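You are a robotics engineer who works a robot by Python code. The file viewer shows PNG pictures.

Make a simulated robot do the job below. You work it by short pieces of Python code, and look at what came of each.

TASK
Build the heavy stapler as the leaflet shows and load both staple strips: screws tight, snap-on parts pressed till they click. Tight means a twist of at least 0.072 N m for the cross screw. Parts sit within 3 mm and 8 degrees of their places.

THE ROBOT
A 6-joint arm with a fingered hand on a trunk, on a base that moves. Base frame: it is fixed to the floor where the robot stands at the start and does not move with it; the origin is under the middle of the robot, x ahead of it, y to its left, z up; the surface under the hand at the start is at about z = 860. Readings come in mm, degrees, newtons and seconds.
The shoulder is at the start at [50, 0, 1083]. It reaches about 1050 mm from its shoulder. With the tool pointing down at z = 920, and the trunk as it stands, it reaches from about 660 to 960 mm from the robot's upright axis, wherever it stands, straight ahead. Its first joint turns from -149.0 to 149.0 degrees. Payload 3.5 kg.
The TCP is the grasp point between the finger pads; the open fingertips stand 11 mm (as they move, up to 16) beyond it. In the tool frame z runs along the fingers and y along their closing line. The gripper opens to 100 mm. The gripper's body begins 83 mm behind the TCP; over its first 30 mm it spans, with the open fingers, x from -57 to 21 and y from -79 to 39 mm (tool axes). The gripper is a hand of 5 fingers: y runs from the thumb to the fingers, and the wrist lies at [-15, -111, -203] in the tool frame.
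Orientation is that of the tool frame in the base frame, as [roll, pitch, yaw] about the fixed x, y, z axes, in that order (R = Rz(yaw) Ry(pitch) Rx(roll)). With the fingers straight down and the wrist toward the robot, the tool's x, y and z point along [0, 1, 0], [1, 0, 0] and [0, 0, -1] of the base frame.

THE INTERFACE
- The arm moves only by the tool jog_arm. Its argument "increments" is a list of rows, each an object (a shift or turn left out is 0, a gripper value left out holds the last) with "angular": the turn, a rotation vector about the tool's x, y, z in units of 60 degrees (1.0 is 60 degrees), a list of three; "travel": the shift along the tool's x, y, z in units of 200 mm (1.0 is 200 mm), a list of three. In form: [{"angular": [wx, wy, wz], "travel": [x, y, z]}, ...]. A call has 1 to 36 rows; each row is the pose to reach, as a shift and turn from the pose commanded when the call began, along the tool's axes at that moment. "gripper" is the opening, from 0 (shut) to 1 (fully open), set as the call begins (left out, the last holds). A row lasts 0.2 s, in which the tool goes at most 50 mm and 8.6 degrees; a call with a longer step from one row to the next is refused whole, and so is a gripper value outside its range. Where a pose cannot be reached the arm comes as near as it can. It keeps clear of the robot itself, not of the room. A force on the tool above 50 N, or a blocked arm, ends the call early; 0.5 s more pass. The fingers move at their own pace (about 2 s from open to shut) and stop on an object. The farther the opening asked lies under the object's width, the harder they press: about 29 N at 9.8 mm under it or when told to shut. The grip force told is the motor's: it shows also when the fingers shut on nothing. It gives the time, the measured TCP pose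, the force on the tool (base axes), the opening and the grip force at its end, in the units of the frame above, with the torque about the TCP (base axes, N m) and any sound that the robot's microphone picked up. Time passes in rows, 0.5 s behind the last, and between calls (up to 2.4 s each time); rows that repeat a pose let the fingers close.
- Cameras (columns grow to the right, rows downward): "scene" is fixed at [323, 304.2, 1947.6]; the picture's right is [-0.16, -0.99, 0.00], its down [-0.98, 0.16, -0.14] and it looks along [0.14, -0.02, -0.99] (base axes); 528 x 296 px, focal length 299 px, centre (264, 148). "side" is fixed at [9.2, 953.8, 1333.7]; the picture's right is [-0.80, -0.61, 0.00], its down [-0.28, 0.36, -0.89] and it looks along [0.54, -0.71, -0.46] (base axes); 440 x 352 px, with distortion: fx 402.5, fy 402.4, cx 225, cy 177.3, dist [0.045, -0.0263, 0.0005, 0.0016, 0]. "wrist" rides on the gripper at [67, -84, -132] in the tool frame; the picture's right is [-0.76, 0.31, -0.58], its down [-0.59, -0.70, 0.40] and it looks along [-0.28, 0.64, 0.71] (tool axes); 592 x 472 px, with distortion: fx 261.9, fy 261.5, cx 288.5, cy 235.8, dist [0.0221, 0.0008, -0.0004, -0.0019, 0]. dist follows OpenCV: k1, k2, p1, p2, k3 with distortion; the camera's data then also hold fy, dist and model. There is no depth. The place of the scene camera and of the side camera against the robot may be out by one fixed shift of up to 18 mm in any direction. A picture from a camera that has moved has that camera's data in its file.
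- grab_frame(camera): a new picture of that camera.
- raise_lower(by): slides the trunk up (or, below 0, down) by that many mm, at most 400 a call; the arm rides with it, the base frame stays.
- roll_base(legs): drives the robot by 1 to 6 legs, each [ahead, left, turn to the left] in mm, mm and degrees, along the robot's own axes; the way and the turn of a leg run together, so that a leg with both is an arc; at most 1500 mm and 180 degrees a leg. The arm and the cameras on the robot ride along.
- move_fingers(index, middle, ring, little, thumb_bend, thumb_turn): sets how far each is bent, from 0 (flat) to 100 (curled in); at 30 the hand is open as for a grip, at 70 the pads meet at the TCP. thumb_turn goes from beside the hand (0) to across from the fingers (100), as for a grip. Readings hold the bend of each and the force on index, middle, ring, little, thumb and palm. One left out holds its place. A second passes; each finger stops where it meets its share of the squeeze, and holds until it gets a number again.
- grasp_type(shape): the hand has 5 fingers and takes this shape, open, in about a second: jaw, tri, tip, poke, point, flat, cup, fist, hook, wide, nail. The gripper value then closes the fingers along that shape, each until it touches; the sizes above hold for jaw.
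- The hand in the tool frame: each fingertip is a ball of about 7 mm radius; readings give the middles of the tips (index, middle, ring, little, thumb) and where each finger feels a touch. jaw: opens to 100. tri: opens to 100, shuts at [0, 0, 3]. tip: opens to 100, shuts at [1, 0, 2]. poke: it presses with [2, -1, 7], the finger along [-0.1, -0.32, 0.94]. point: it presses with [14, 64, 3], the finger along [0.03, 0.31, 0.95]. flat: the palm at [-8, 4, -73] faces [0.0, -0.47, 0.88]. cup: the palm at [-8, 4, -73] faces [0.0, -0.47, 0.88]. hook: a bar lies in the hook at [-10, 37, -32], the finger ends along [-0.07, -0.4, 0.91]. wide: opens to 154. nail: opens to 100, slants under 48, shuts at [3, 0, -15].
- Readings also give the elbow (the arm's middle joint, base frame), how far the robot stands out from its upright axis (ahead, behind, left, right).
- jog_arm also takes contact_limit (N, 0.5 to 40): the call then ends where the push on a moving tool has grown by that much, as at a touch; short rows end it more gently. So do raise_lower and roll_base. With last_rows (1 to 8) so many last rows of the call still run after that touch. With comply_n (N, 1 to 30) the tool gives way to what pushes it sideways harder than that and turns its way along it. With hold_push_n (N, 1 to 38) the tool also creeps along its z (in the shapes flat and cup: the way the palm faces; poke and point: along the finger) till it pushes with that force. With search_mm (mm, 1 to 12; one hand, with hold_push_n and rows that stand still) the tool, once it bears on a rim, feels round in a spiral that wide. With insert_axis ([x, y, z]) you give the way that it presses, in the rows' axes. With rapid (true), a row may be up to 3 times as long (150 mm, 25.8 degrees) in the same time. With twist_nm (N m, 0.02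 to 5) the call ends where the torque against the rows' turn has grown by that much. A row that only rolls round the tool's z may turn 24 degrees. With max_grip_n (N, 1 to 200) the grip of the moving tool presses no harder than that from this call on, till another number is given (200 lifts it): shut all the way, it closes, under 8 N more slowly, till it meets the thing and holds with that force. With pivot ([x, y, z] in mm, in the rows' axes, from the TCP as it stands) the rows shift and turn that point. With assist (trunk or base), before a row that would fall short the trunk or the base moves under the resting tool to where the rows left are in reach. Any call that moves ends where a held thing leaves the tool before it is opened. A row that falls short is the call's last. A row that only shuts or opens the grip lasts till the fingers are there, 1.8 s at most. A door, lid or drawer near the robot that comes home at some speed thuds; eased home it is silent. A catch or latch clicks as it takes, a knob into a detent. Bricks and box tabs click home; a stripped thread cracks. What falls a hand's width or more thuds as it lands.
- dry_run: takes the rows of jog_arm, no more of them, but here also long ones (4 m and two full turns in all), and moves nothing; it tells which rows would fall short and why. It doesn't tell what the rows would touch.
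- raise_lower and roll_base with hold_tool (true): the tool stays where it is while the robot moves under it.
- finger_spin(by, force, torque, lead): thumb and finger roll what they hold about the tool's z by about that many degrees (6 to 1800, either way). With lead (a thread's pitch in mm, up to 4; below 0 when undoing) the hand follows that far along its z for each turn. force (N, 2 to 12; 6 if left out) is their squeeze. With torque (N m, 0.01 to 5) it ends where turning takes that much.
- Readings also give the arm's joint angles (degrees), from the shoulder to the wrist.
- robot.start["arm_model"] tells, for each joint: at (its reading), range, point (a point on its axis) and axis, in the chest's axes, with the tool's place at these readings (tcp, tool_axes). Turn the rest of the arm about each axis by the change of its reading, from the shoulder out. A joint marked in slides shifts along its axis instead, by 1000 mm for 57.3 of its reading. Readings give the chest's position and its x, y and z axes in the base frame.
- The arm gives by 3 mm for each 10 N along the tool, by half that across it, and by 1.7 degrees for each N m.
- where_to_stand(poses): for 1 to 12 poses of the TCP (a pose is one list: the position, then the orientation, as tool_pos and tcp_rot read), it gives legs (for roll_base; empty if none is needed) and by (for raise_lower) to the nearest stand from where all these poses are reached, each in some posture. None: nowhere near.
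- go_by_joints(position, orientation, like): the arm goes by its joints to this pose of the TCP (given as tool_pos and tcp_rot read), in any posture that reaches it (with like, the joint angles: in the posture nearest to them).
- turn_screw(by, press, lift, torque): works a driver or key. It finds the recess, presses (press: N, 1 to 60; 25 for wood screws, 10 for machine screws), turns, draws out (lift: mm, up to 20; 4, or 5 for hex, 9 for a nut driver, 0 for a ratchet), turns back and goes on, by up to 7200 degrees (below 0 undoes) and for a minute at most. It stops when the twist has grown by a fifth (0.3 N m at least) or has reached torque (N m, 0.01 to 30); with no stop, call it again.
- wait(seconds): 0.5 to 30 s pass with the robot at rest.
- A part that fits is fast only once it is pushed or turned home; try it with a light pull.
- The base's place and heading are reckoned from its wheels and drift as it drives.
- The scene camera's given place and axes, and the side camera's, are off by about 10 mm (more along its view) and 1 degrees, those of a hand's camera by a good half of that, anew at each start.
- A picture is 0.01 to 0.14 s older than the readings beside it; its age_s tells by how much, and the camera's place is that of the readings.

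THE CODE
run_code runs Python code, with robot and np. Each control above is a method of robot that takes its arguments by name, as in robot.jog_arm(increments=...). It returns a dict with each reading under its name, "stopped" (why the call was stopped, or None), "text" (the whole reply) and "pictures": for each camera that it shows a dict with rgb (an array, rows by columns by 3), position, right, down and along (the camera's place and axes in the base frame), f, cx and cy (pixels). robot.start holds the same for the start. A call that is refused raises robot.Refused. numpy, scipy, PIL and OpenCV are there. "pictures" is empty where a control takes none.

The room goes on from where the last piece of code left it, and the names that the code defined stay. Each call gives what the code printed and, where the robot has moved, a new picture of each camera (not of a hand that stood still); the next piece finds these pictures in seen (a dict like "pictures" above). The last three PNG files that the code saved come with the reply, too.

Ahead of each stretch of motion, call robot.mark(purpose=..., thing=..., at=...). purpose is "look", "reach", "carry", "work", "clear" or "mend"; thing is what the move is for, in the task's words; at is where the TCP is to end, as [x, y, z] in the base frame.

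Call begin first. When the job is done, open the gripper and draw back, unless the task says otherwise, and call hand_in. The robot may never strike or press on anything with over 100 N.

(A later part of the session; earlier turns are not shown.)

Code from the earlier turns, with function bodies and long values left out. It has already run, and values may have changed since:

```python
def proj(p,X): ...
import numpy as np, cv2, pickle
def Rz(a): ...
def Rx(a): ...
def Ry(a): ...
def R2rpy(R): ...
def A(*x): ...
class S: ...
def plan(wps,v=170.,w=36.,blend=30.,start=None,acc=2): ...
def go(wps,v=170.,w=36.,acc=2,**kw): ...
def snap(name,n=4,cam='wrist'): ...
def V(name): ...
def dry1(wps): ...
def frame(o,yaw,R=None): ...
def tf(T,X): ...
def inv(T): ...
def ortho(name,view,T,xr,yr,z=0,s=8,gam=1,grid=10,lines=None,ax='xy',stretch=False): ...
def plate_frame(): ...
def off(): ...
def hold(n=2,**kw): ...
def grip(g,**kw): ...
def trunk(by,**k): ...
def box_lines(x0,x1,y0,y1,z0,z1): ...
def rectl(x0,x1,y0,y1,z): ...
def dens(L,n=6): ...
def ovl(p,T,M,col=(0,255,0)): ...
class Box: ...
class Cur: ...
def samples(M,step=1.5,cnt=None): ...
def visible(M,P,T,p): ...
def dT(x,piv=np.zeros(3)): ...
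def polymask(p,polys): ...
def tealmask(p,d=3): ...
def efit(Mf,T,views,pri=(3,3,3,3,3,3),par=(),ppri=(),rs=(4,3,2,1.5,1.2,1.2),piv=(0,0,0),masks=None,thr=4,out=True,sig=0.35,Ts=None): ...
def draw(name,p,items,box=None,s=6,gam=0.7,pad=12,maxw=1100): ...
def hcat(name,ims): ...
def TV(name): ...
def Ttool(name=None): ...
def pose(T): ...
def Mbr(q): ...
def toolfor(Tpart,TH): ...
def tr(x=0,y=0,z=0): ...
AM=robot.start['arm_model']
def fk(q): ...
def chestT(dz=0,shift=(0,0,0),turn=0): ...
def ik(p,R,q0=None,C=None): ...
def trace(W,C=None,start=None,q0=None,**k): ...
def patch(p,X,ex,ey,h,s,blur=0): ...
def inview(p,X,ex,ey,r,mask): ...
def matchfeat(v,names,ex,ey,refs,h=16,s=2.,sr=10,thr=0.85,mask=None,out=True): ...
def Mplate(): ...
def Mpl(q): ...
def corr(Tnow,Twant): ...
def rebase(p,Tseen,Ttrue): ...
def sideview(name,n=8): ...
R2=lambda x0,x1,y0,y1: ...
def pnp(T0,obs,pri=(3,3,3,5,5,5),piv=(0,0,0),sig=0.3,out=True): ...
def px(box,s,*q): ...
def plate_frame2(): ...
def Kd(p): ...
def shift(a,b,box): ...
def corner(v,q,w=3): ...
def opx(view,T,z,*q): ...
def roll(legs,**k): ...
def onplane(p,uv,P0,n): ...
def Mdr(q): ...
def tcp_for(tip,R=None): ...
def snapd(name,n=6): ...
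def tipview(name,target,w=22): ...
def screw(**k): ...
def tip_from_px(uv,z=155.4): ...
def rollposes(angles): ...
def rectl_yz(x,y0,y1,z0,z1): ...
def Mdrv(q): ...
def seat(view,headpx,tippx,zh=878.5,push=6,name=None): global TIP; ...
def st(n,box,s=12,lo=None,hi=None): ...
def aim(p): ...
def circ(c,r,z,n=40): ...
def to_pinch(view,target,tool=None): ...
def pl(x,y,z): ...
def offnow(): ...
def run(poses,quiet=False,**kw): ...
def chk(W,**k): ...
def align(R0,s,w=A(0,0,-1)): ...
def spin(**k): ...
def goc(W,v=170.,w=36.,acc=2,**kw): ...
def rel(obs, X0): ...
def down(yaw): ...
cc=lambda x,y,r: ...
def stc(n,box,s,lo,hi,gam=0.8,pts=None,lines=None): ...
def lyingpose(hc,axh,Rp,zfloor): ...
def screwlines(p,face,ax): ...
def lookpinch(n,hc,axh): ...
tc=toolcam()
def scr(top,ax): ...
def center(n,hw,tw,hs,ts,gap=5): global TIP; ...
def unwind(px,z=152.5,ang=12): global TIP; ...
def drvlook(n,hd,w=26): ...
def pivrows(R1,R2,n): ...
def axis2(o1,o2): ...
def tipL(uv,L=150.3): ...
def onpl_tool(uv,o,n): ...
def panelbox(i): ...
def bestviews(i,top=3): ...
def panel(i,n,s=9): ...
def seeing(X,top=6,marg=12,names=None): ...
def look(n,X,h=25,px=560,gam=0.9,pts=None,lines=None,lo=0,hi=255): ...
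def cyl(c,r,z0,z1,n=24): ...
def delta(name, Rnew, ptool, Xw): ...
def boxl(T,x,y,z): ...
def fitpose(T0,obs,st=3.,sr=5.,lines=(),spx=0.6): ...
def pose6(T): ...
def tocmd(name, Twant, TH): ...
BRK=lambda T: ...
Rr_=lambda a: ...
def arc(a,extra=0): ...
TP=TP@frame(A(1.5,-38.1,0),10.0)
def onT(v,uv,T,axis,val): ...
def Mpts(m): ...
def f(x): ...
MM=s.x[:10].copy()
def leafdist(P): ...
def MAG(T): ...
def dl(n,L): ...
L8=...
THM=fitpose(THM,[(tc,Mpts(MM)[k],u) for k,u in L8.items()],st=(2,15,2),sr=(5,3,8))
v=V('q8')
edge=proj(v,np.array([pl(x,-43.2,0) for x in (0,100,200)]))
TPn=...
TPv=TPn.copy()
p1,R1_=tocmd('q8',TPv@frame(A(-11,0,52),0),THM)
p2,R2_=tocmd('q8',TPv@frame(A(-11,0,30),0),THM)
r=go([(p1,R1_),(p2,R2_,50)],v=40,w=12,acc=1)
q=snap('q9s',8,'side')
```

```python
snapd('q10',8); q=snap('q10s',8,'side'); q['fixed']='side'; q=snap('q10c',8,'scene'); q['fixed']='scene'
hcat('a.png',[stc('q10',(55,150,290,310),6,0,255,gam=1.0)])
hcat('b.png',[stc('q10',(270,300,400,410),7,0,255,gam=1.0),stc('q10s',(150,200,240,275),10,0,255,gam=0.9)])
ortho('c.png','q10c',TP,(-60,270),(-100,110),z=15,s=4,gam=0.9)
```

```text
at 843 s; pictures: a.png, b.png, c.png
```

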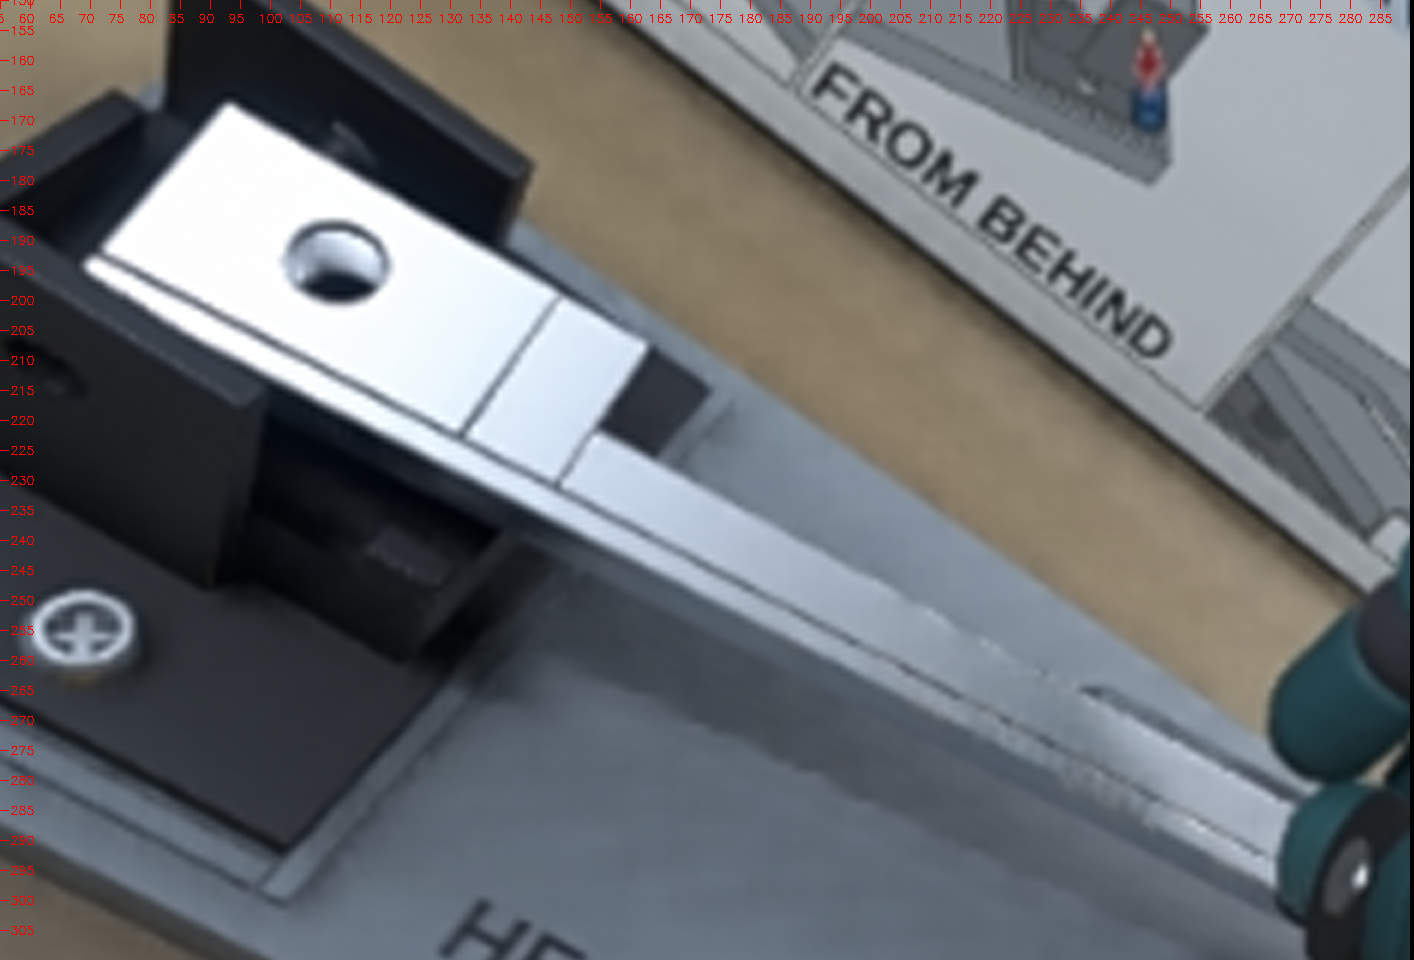

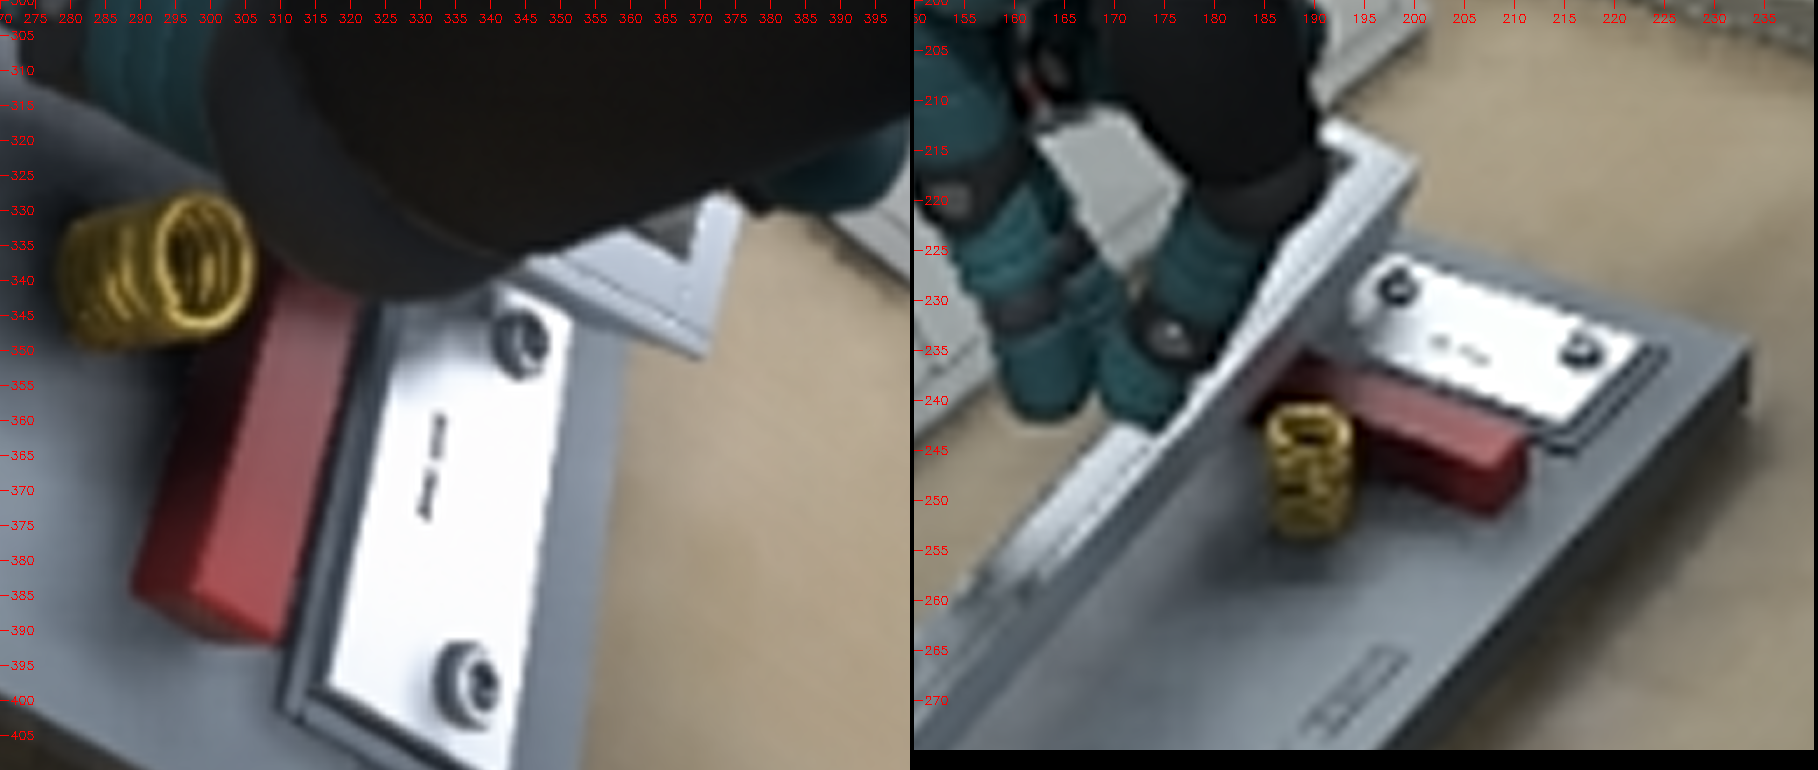

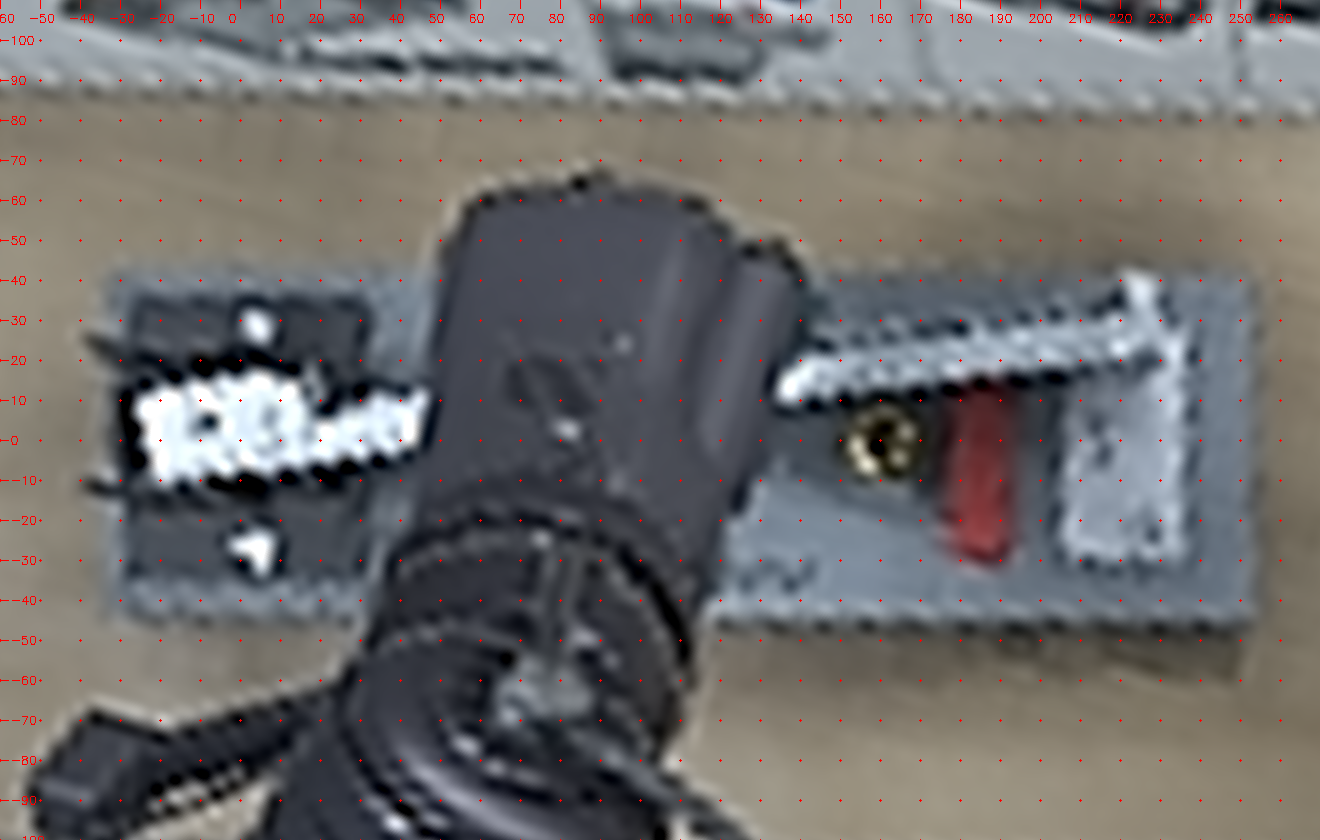

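```python
v=V('q10')
TPv=fitpose(TPv,[(v,(247,-43.7,0),(348.3,442)),(v,(221.9,-20.9,7.3),(338.7,398)),(v,(221.9,20.9,7.3),(345.7,349)),(v,(0,-28,6.6),(69,254.7)),(v,(-29.75,-18.7,46.8),(23,173.7)),(v,(3.7,-18.7,46.8),(95.5,218)),(v,(-29.75,18.7,46.8),(88,137.3)),(v,(3.7,18.7,46.8),(143.7,177.3))],st=(3,3,1),sr=(0.3,0.3,1))
print(pose6(inv(TP)@TPv))
T0_=TPv@frame(A(-8,-9,32),0,Rz(7)@Ry(3.5)@Rx(-90))
L10=dict(rtn=(93.2,166.7),rbn=(69,194.3),pin=(111.2,193.7),b1n=(163,208),b0n=(148.7,199.3),wt=(154.5,221.7),n1b=(371,351.3),n1n=(377,329.5))
TMf=fitpose(T0_,[(v,Mpts(MM)[k],u) for k,u in L10.items()],st=(10,3,10),sr=(2,2,8)); print(pose6(inv(TPv)@TMf))
for x in (-13,25,120,190,230): print(x,tf(inv(TPv)@TMf,np.array([[x,10.3,0],[x,10.3,10.5],[x,-10.3,0]])).round(1).tolist())
print(robot.start['arm_model'].keys(),AM['range'])
```

```text
fit dq [ 0.16  0.08 -0.05 -0.2  -0.01 -0.02] sd [0.15 0.3  0.49 0.25 0.16 0.1 ] res [ 0.  -0.7 -0.4  0.3  0.1  0.6  1.1  0.7 -0.4 -0.4 -0.7 -0.2  0.1  0.1  0.3 -0. ]
[ 3.01  1.6   0.52 -0.43  0.25 -0.38]
fit dq [ 7.63 -2.52 -4.09  7.14 -1.24 -0.85] sd [0.17 0.96 0.61 1.34 0.16 0.29] res [ 0.7  1.3 -1.3  0.8 -0.1 -0.2  0.1 -0.6  0.5  0.2  0.3 -2.2  1.8  0.4 -2.2  0.1]
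[  0.21 -12.11  34.05 -82.8    2.57   8.18]
-13 [[-13.3, -12.8, 24.4], [-14.7, -2.4, 25.7], [-12.0, -15.2, 44.8]]
25 [[24.3, -7.3, 22.7], [22.9, 3.0, 24.0], [25.6, -9.8, 43.1]]
120 [[118.2, 6.2, 18.5], [116.8, 16.5, 19.8], [119.5, 3.7, 38.9]]
190 [[187.4, 16.1, 15.3], [186.0, 26.4, 16.6], [188.7, 13.7, 35.7]]
230 [[227.0, 21.8, 13.5], [225.6, 32.1, 14.8], [228.3, 19.4, 33.9]]
dict_keys(['at', 'range', 'point', 'axis', 'slides', 'tcp', 'tool_axes']) [[-147.0, 147.0], [38.0, 138.0], [0.0, 0.0], [0.0, 19.0], [-164.0, 164.0], [-115.0, 115.0], [-172.0, 172.0]]
at 843 s; pictures: none, as the robot has not moved
```

```python
def envl(n,ns,pts):
    T=Ttool(n); return proj(V(ns),np.vstack([np.linspace(tf(T,A(*a)),tf(T,A(*b)),5) for a,b in zip(pts[:-1],pts[1:])]))
env=[(0,-20,3),(0,-32,-25),(0,-60,-55),(0,-79,-83),(0,-79,-113),(-15,-151,-203)]
hcat('a.png',[stc('q5s' if 'q5s' in S.views else 'q8s',(135,95,275,260),6,0,255,gam=0.7,lines=[envl('q8','q8s',env)]),stc('p9s',(265,70,365,170),8,0,255,gam=0.7,lines=[envl('p9','p9s',env)])])
```

```text
at 843 s; pictures: a.png
```

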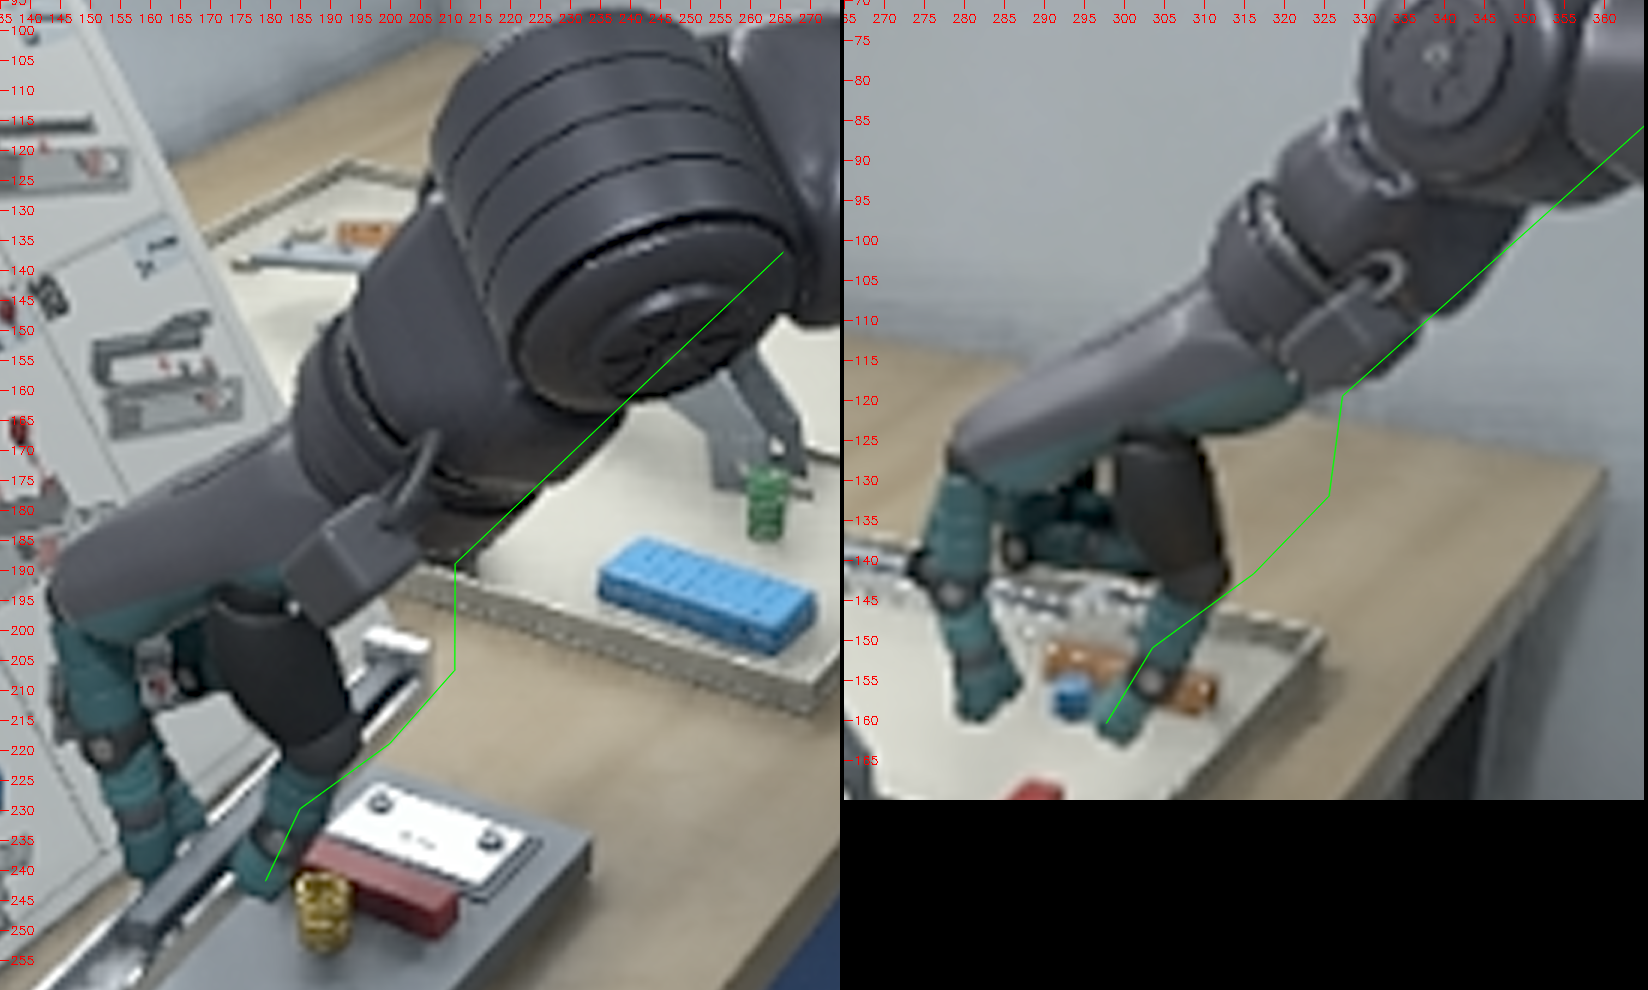

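```python
TMf=TPv@frame(A(0.2,-11,32.3),0,Rz(8.2)@Ry(2.9)@Rx(-86))
GM=np.eye(4); GM[:3,:3]=np.c_[A(-1,0,0),A(0,0,1),A(0,1,0)]; GM[:3,3]=A(118,1.0-3.3,5.6); print(np.linalg.det(GM[:3,:3]))
THM2=inv(GM)
robot.mark(purpose='mend',thing='magazine',at=(TMf@GM)[:3,3].tolist())
pt,Rt=tocmd('q10',TMf,THM2); print(pt,S.cp,R2rpy(Rt))
r=goc([(pt+A(0,0,33),Rt,40),(pt+A(0,0,22),Rt,30)],v=40,w=15,acc=1,gripper=0.27); print(r['fingertips'])
snapd('q11',6); q=snap('q11s',8,'side'); q['fixed']='side'
hcat('a.png',[stc('q11',(55,140,400,370),4,0,255,gam=1.0,lines=dl('q11',MAG(TMf)))])
```

```text
1.0
[400.5  556.03 908.07] [391.4 563.3 946. ] [176.43  -3.23 105.81]
t 844.3 pos [403.2, 559.7, 927.5] rot [176.3, -3.1, 105.9] F [-0.9, -0.7, 0.0] T [0.0, 0.0, 0.0] w 24.5 gf 0.1 stop None
    joints allow a turn about the tool's z of: [110.0, -180.0]
    meas-cmd [ 2.7   3.67 -2.57] [-0.09 -0.16  0.08] q [-54.0, 84.1, 0.0, 6.6, -27.9, -52.2, 50.4] chest z 1183.0
[[8.5, 19.2, 3.8], [-8.1, 21.2, 3.8], [-24.4, -16.2, -40.8], [-33.7, -16.2, -49.5], [0.2, -20.8, 3.1]]
at 844 s; pictures: scene, wrist, side, a.png
```

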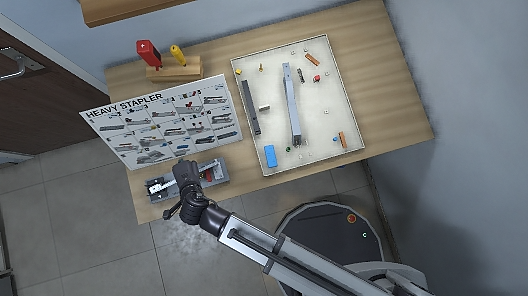

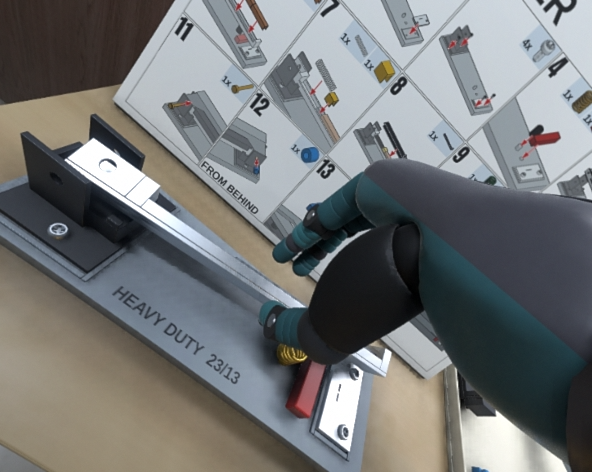

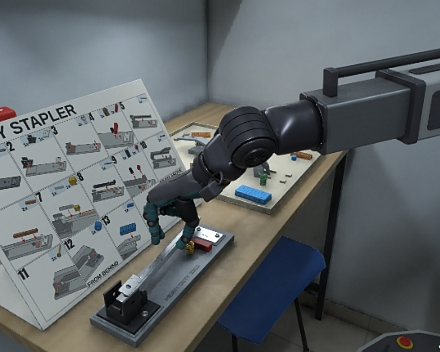

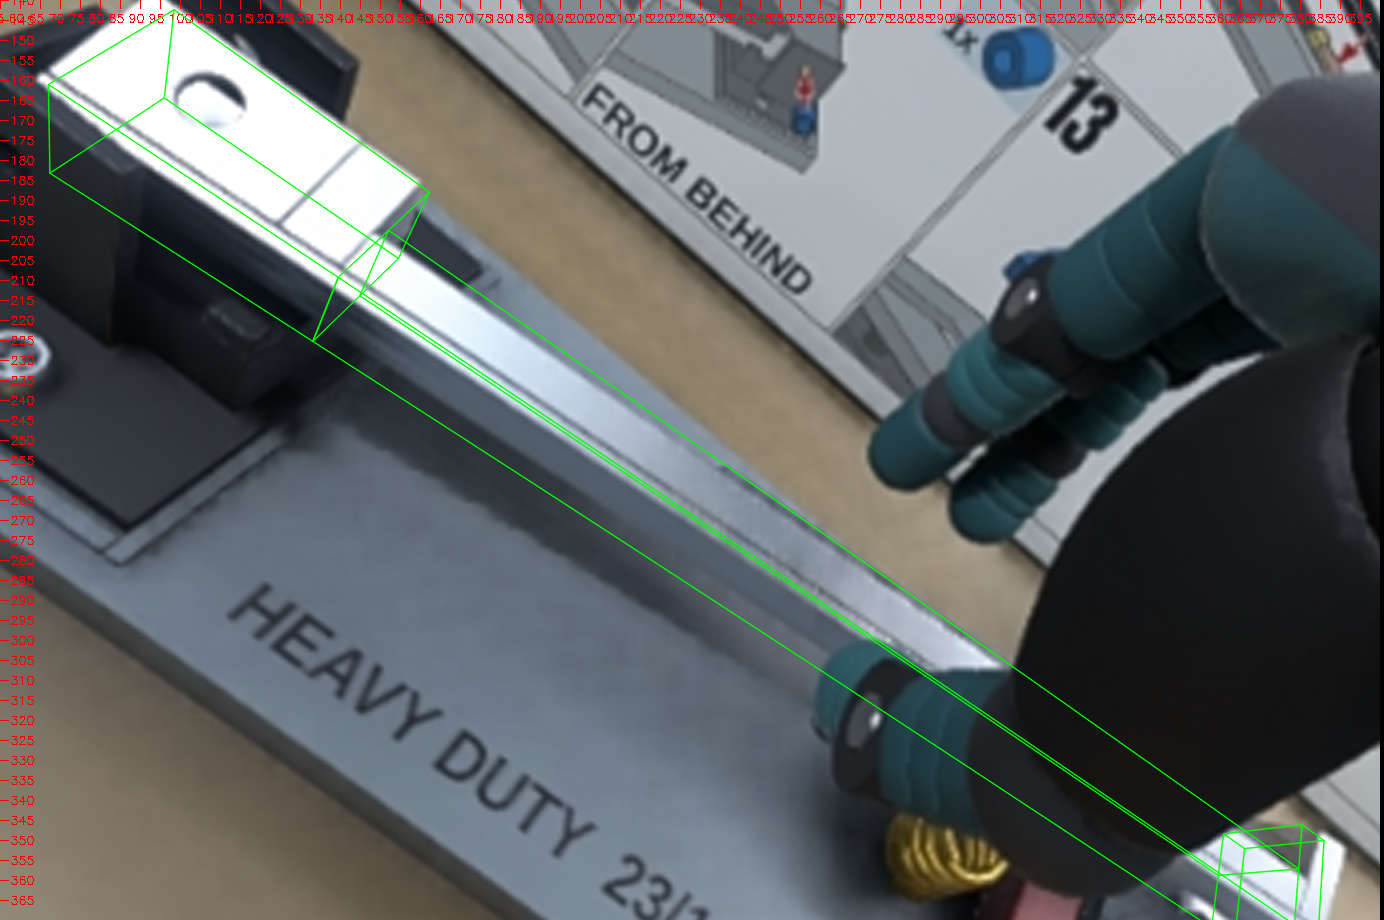

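```python
r=go([(pt+A(0,0,0.5),Rt,35)],acc=1)
r=run([(S.cp,S.cR)]*4,gripper=0,max_grip_n=20); print(r['fingertips'],r['finger forces'])
snapd('q12',6)
hcat('a.png',[stc('q12',(40,110,280,300),4,0,255,gam=1.0),stc('q12',(345,325,425,395),8,0,255,gam=1.0)])
```

```text
t 845.7 pos [402.9, 559.0, 905.0] rot [176.3, -3.1, 105.9] F [0.6, -0.3, -1.5] T [0.0, 0.01, 0.03] w 24.5 gf 0.0 stop None
    joints allow a turn about the tool's z of: [120.0, -190.0]
    meas-cmd [ 2.4   2.97 -3.57] [-0.09 -0.16  0.08] q [-54.1, 82.0, 0.0, 6.7, -28.8, -50.5, 51.8] chest z 1183.0
t 847.8 pos [402.8, 559.1, 904.9] rot [176.3, -3.1, 105.9] F [-0.5, 0.3, 0.4] T [0.0, -0.02, 0.01] w 9.8 gf 20.0 stop None
    mean force: [0.29, 0.04, 0.13] | touch: [[8.1, 6.2, 2.1], [-10.3, 7.4, 3.9], -, -, [-0.3, -7.3, 0.8]] | joints allow a turn about the tool's z of: [120.0, -190.0]
    meas-cmd [ 2.3   3.07 -3.67] [-0.09 -0.16  0.08] q [-54.1, 82.0, 0.0, 6.7, -28.7, -50.4, 51.8] chest z 1183.0
[[8.1, 11.4, 3.6], [-9.8, 11.6, 3.3], [-23.4, -20.0, -52.1], [-32.1, -18.1, -61.4], [-0.7, -11.1, 2.2]] [10.4, 7.8, 0.1, 0.0, 18.3, 0.0]
at 848 s; pictures: scene, wrist, side, a.png
```

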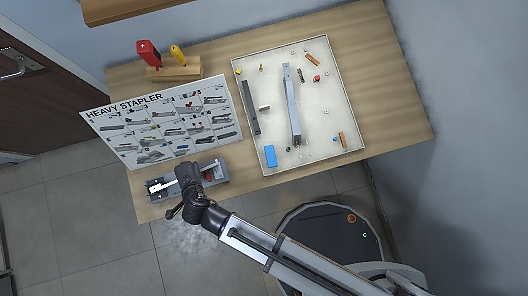

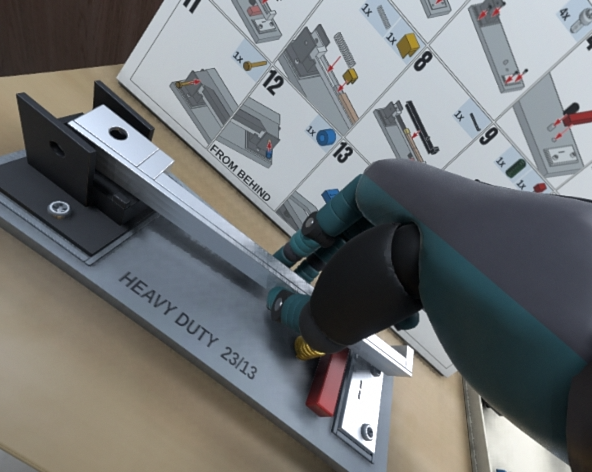

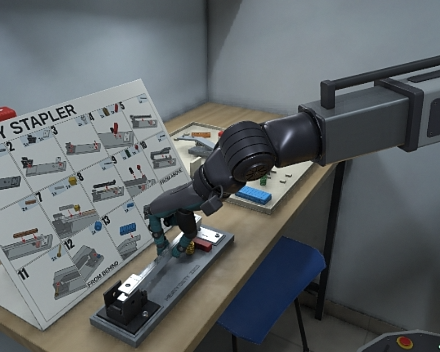

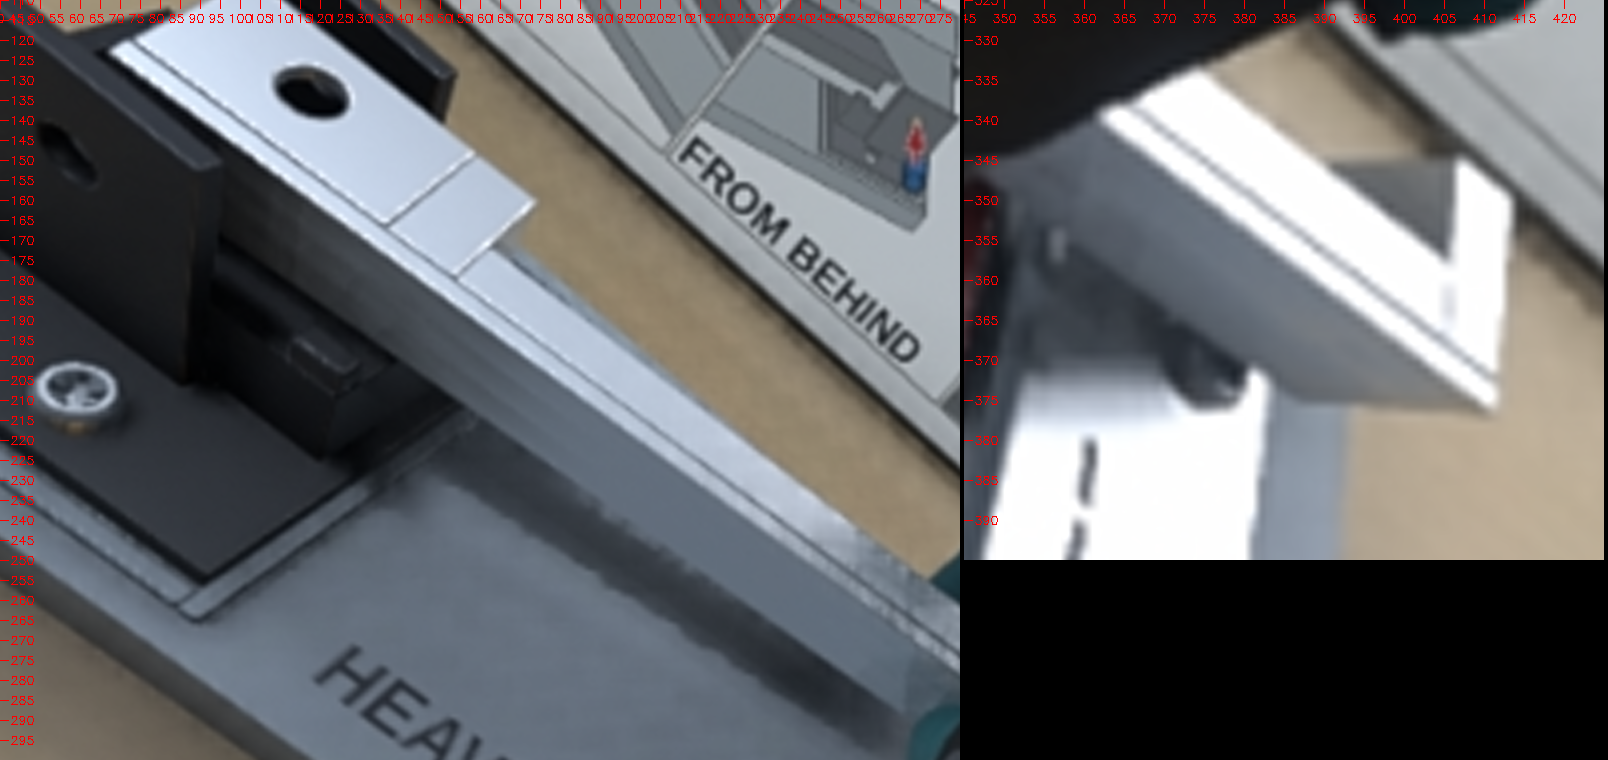

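```python
L12=dict(rbn=(67.5,122.5),pin=(118.7,133),b1n=(175,160.5),b0n=(159,149),wt=(163.5,171.3),n1b=(411.7,376.3),n1n=(413.7,349.7),n0n=(407,344.3))
THM2=fitpose(THM2,[(tc,Mpts(MM)[k],u) for k,u in L12.items()]+[(tc,(MM[4],MM[5],0),(386.5,375.3))],st=(3,3,1.5),sr=(8,4,4)); print(THM2.round(3))
Tn=inv(TPv)@Ttool('q12')@THM2; print(pose6(Tn), 'tips in M',tf(inv(THM2),np.array(S.last['fingertips']))[[0,1,4]])
def Mp(x,y,z,yaw,pitch,rl): return TPv@frame(A(x,y,z),0,Rz(yaw)@Ry(pitch)@Rx(rl))
a=pose6(Tn)
W=[tocmd('q12',Mp(a[0]+3,a[1],a[2]+12,a[5],a[4]-1,a[3]),THM2)+(35,),tocmd('q12',Mp(21,-8,52,3,0,-78),THM2)+(50,),tocmd('q12',Mp(23,0,42,0,0,-26),THM2)]
trace(W,q0=np.array(S.last['joint angles']),w=28); print(chk(W,w=28),R2rpy(W[-1][1]))
for p_,R_ in plan(W,w=28,acc=1): print(pose6(inv(TPv)@frame(p_+(Ttool('q12')[:3,3]-S.cp),0,R_)@THM2))
```

```text
fit dq [ 0.67 -3.56  0.35  2.6   0.72  0.64] sd [0.26 0.63 0.49 0.85 0.16 0.21] res [-0.   0.6 -0.7  0.2 -0.3 -0.1  1.3  0.  -0.1 -0.9  0.   0.2 -0.8 -0.6  0.3  0.4  0.3  0.1]
[[ -1.     0.01  -0.01 117.33]
 [ -0.01   0.04   1.    -5.25]
 [  0.01   1.    -0.04  -1.26]
 [  0.     0.     0.     1.  ]]
[  0.88 -10.84  35.63 -83.35   3.46   7.47] tips in M [[109.07   4.43  17.8 ]
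 [126.96   3.94  18.25]
 [118.13   1.91  -4.5 ]]
n 16 min [ -64.2   63.9    0.     4.  -113.5  -64.7   51.2] max [-54.1  83.6   0.    6.5 -28.6 -49.3 123.3] end [ -64.2   63.9    0.     5.5 -113.5  -64.7  123.3] bad []
True [119.17   0.54  97.49]
[  1.58 -10.8   38.74 -83.47   3.39   7.45]
[  2.99 -10.8   44.39 -83.47   2.92   7.45]
[  6.71 -10.37  48.55 -82.58   2.18   6.71]
[ 14.09  -9.18  50.5  -80.28   1.08   4.79]
[ 20.27  -8.01  51.83 -77.29   0.22   3.13]
[ 21.21  -7.33  50.76 -72.17   0.01   2.66]
[ 21.4   -6.67  49.41 -66.75  -0.09   2.35]
[ 21.6   -5.93  48.15 -61.32  -0.15   2.03]
[ 21.8   -5.12  46.97 -55.9   -0.19   1.71]
[ 22.01  -4.27  45.89 -50.47  -0.2    1.39]
[ 22.21  -3.36  44.9  -45.05  -0.17   1.07]
[ 22.43  -2.42  44.03 -39.62  -0.12   0.75]
[ 22.65  -1.45  43.25 -34.2   -0.03   0.43]
[ 22.87  -0.47  42.59 -28.79   0.08   0.13]
[ 22.98   0.01  42.3  -26.14   0.14  -0.01]
at 848 s; pictures: none, as the robot has not moved
```

```python
r=goc(W,w=28,acc=1); print(r['fingertips'],r['finger forces'])
snapd('q13',6); q=snap('q13s',8,'side'); q['fixed']='side'; q=snap('q13c',8,'scene'); q['fixed']='scene'
hcat('a.png',[stc('q13',(0,60,440,460),3,0,255,gam=0.8,lines=dl('q13',MAG(Ttool('q13')@THM2)+BRK(TPv)))])
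ortho('b.png','q13c',TP,(-60,280),(-100,70),z=50,s=4,gam=0.9)
```

```text
t 851.3 pos [399.1, 534.2, 924.3] rot [119.0, 0.3, 97.8] F [-1.0, -0.8, -2.4] T [-0.01, 0.02, -0.01] w 8.1 gf 20.0 stop None
    touch: [[8.0, 4.9, 3.1], [-8.0, 7.2, 3.3], -, -, [-1.2, -8.5, 2.3]] | joints allow a turn about the tool's z of: [80.0, -70.0]
    meas-cmd [ 2.98  3.23 -3.02] [ 0.26 -0.14  0.31] q [-64.1, 63.8, 0.0, 5.7, -113.8, -64.5, 123.8] chest z 1183.0
[[7.3, 10.3, 3.3], [-6.7, 11.6, 3.9], [-22.9, -19.2, -54.7], [-31.7, -17.6, -61.7], [-1.4, -12.5, 2.2]] [8.8, 8.2, 0.0, 0.0, 18.8, 0.0]
at 851 s; pictures: scene, wrist, side, a.png, b.png
```

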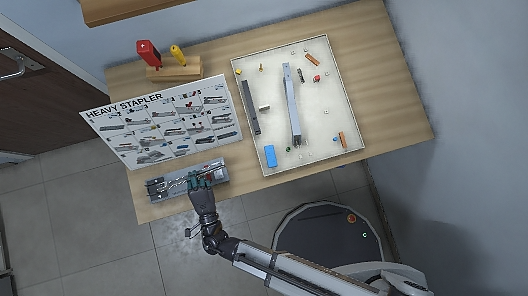

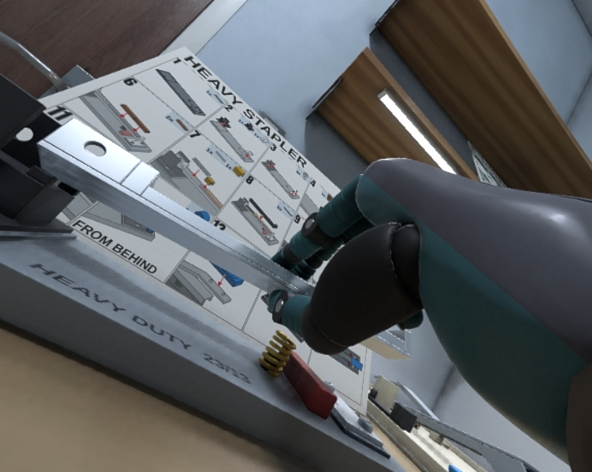

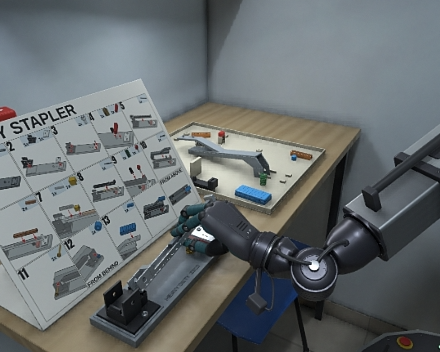

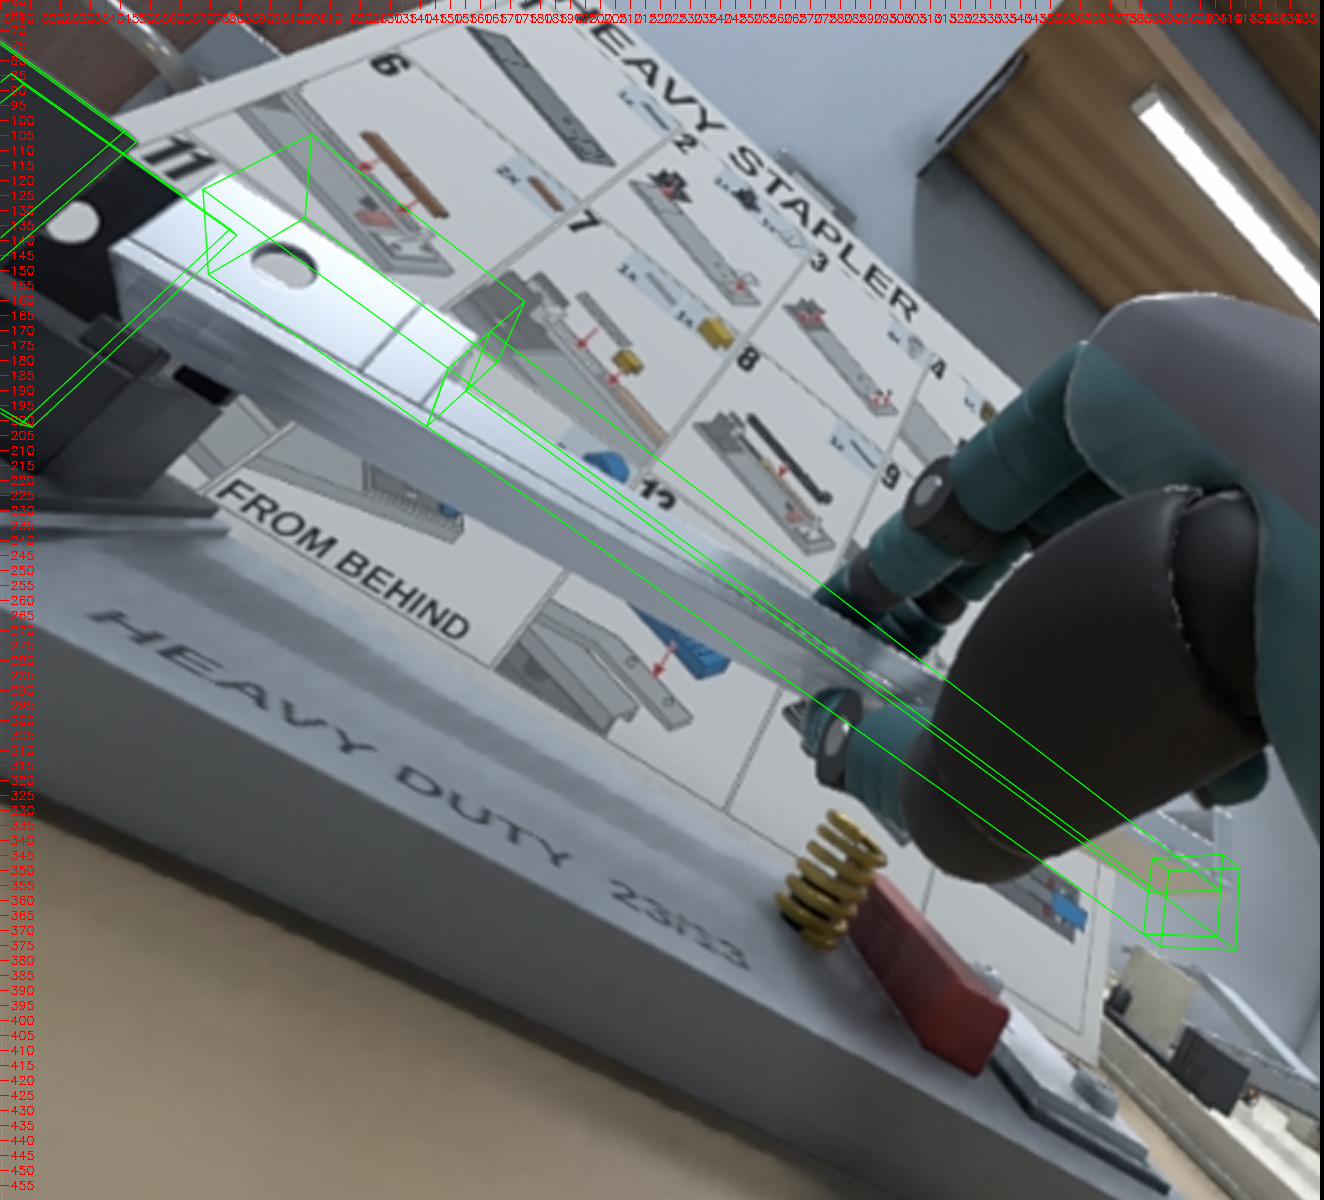

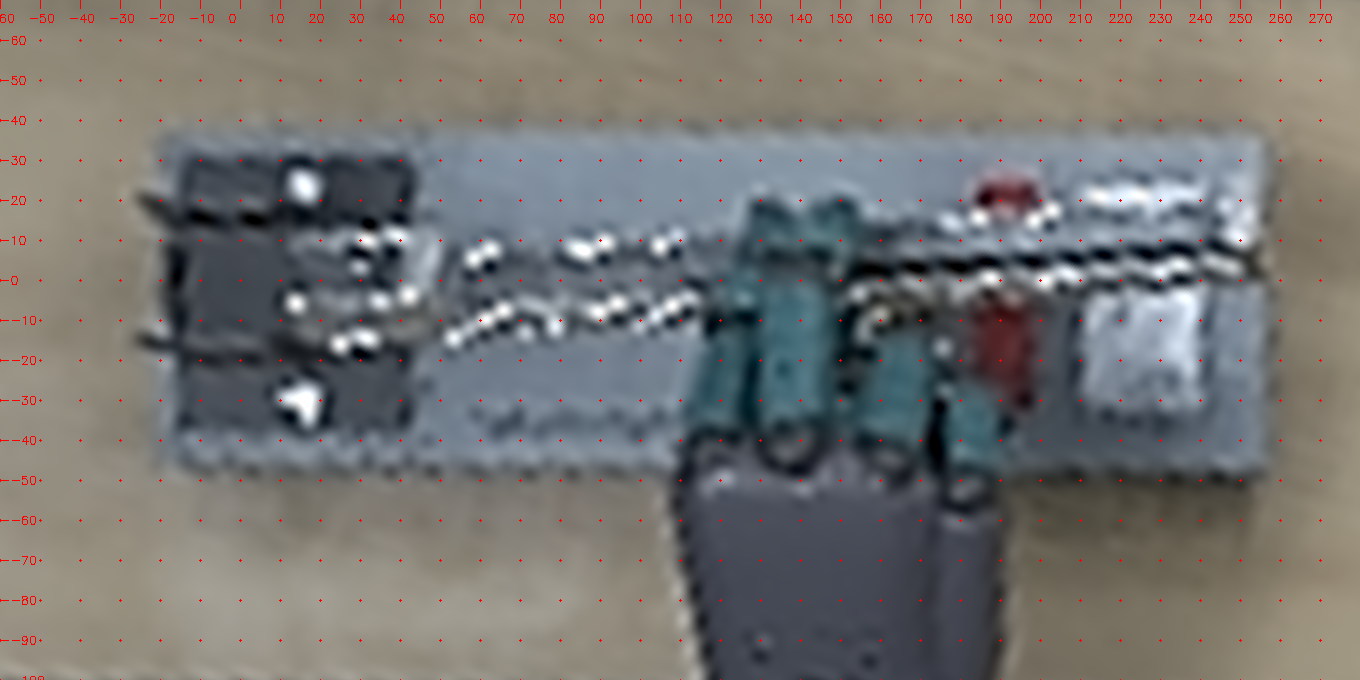

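```python
hcat('a.png',[stc('q13',(0,100,170,245),6,0,255,gam=0.65),stc('q13',(355,315,425,375),9,0,255,gam=1.0)])
hcat('b.png',[stc('q13s',(100,205,240,330),8,0,255,gam=0.7)])
```

```text
at 851 s; pictures: a.png, b.png
```

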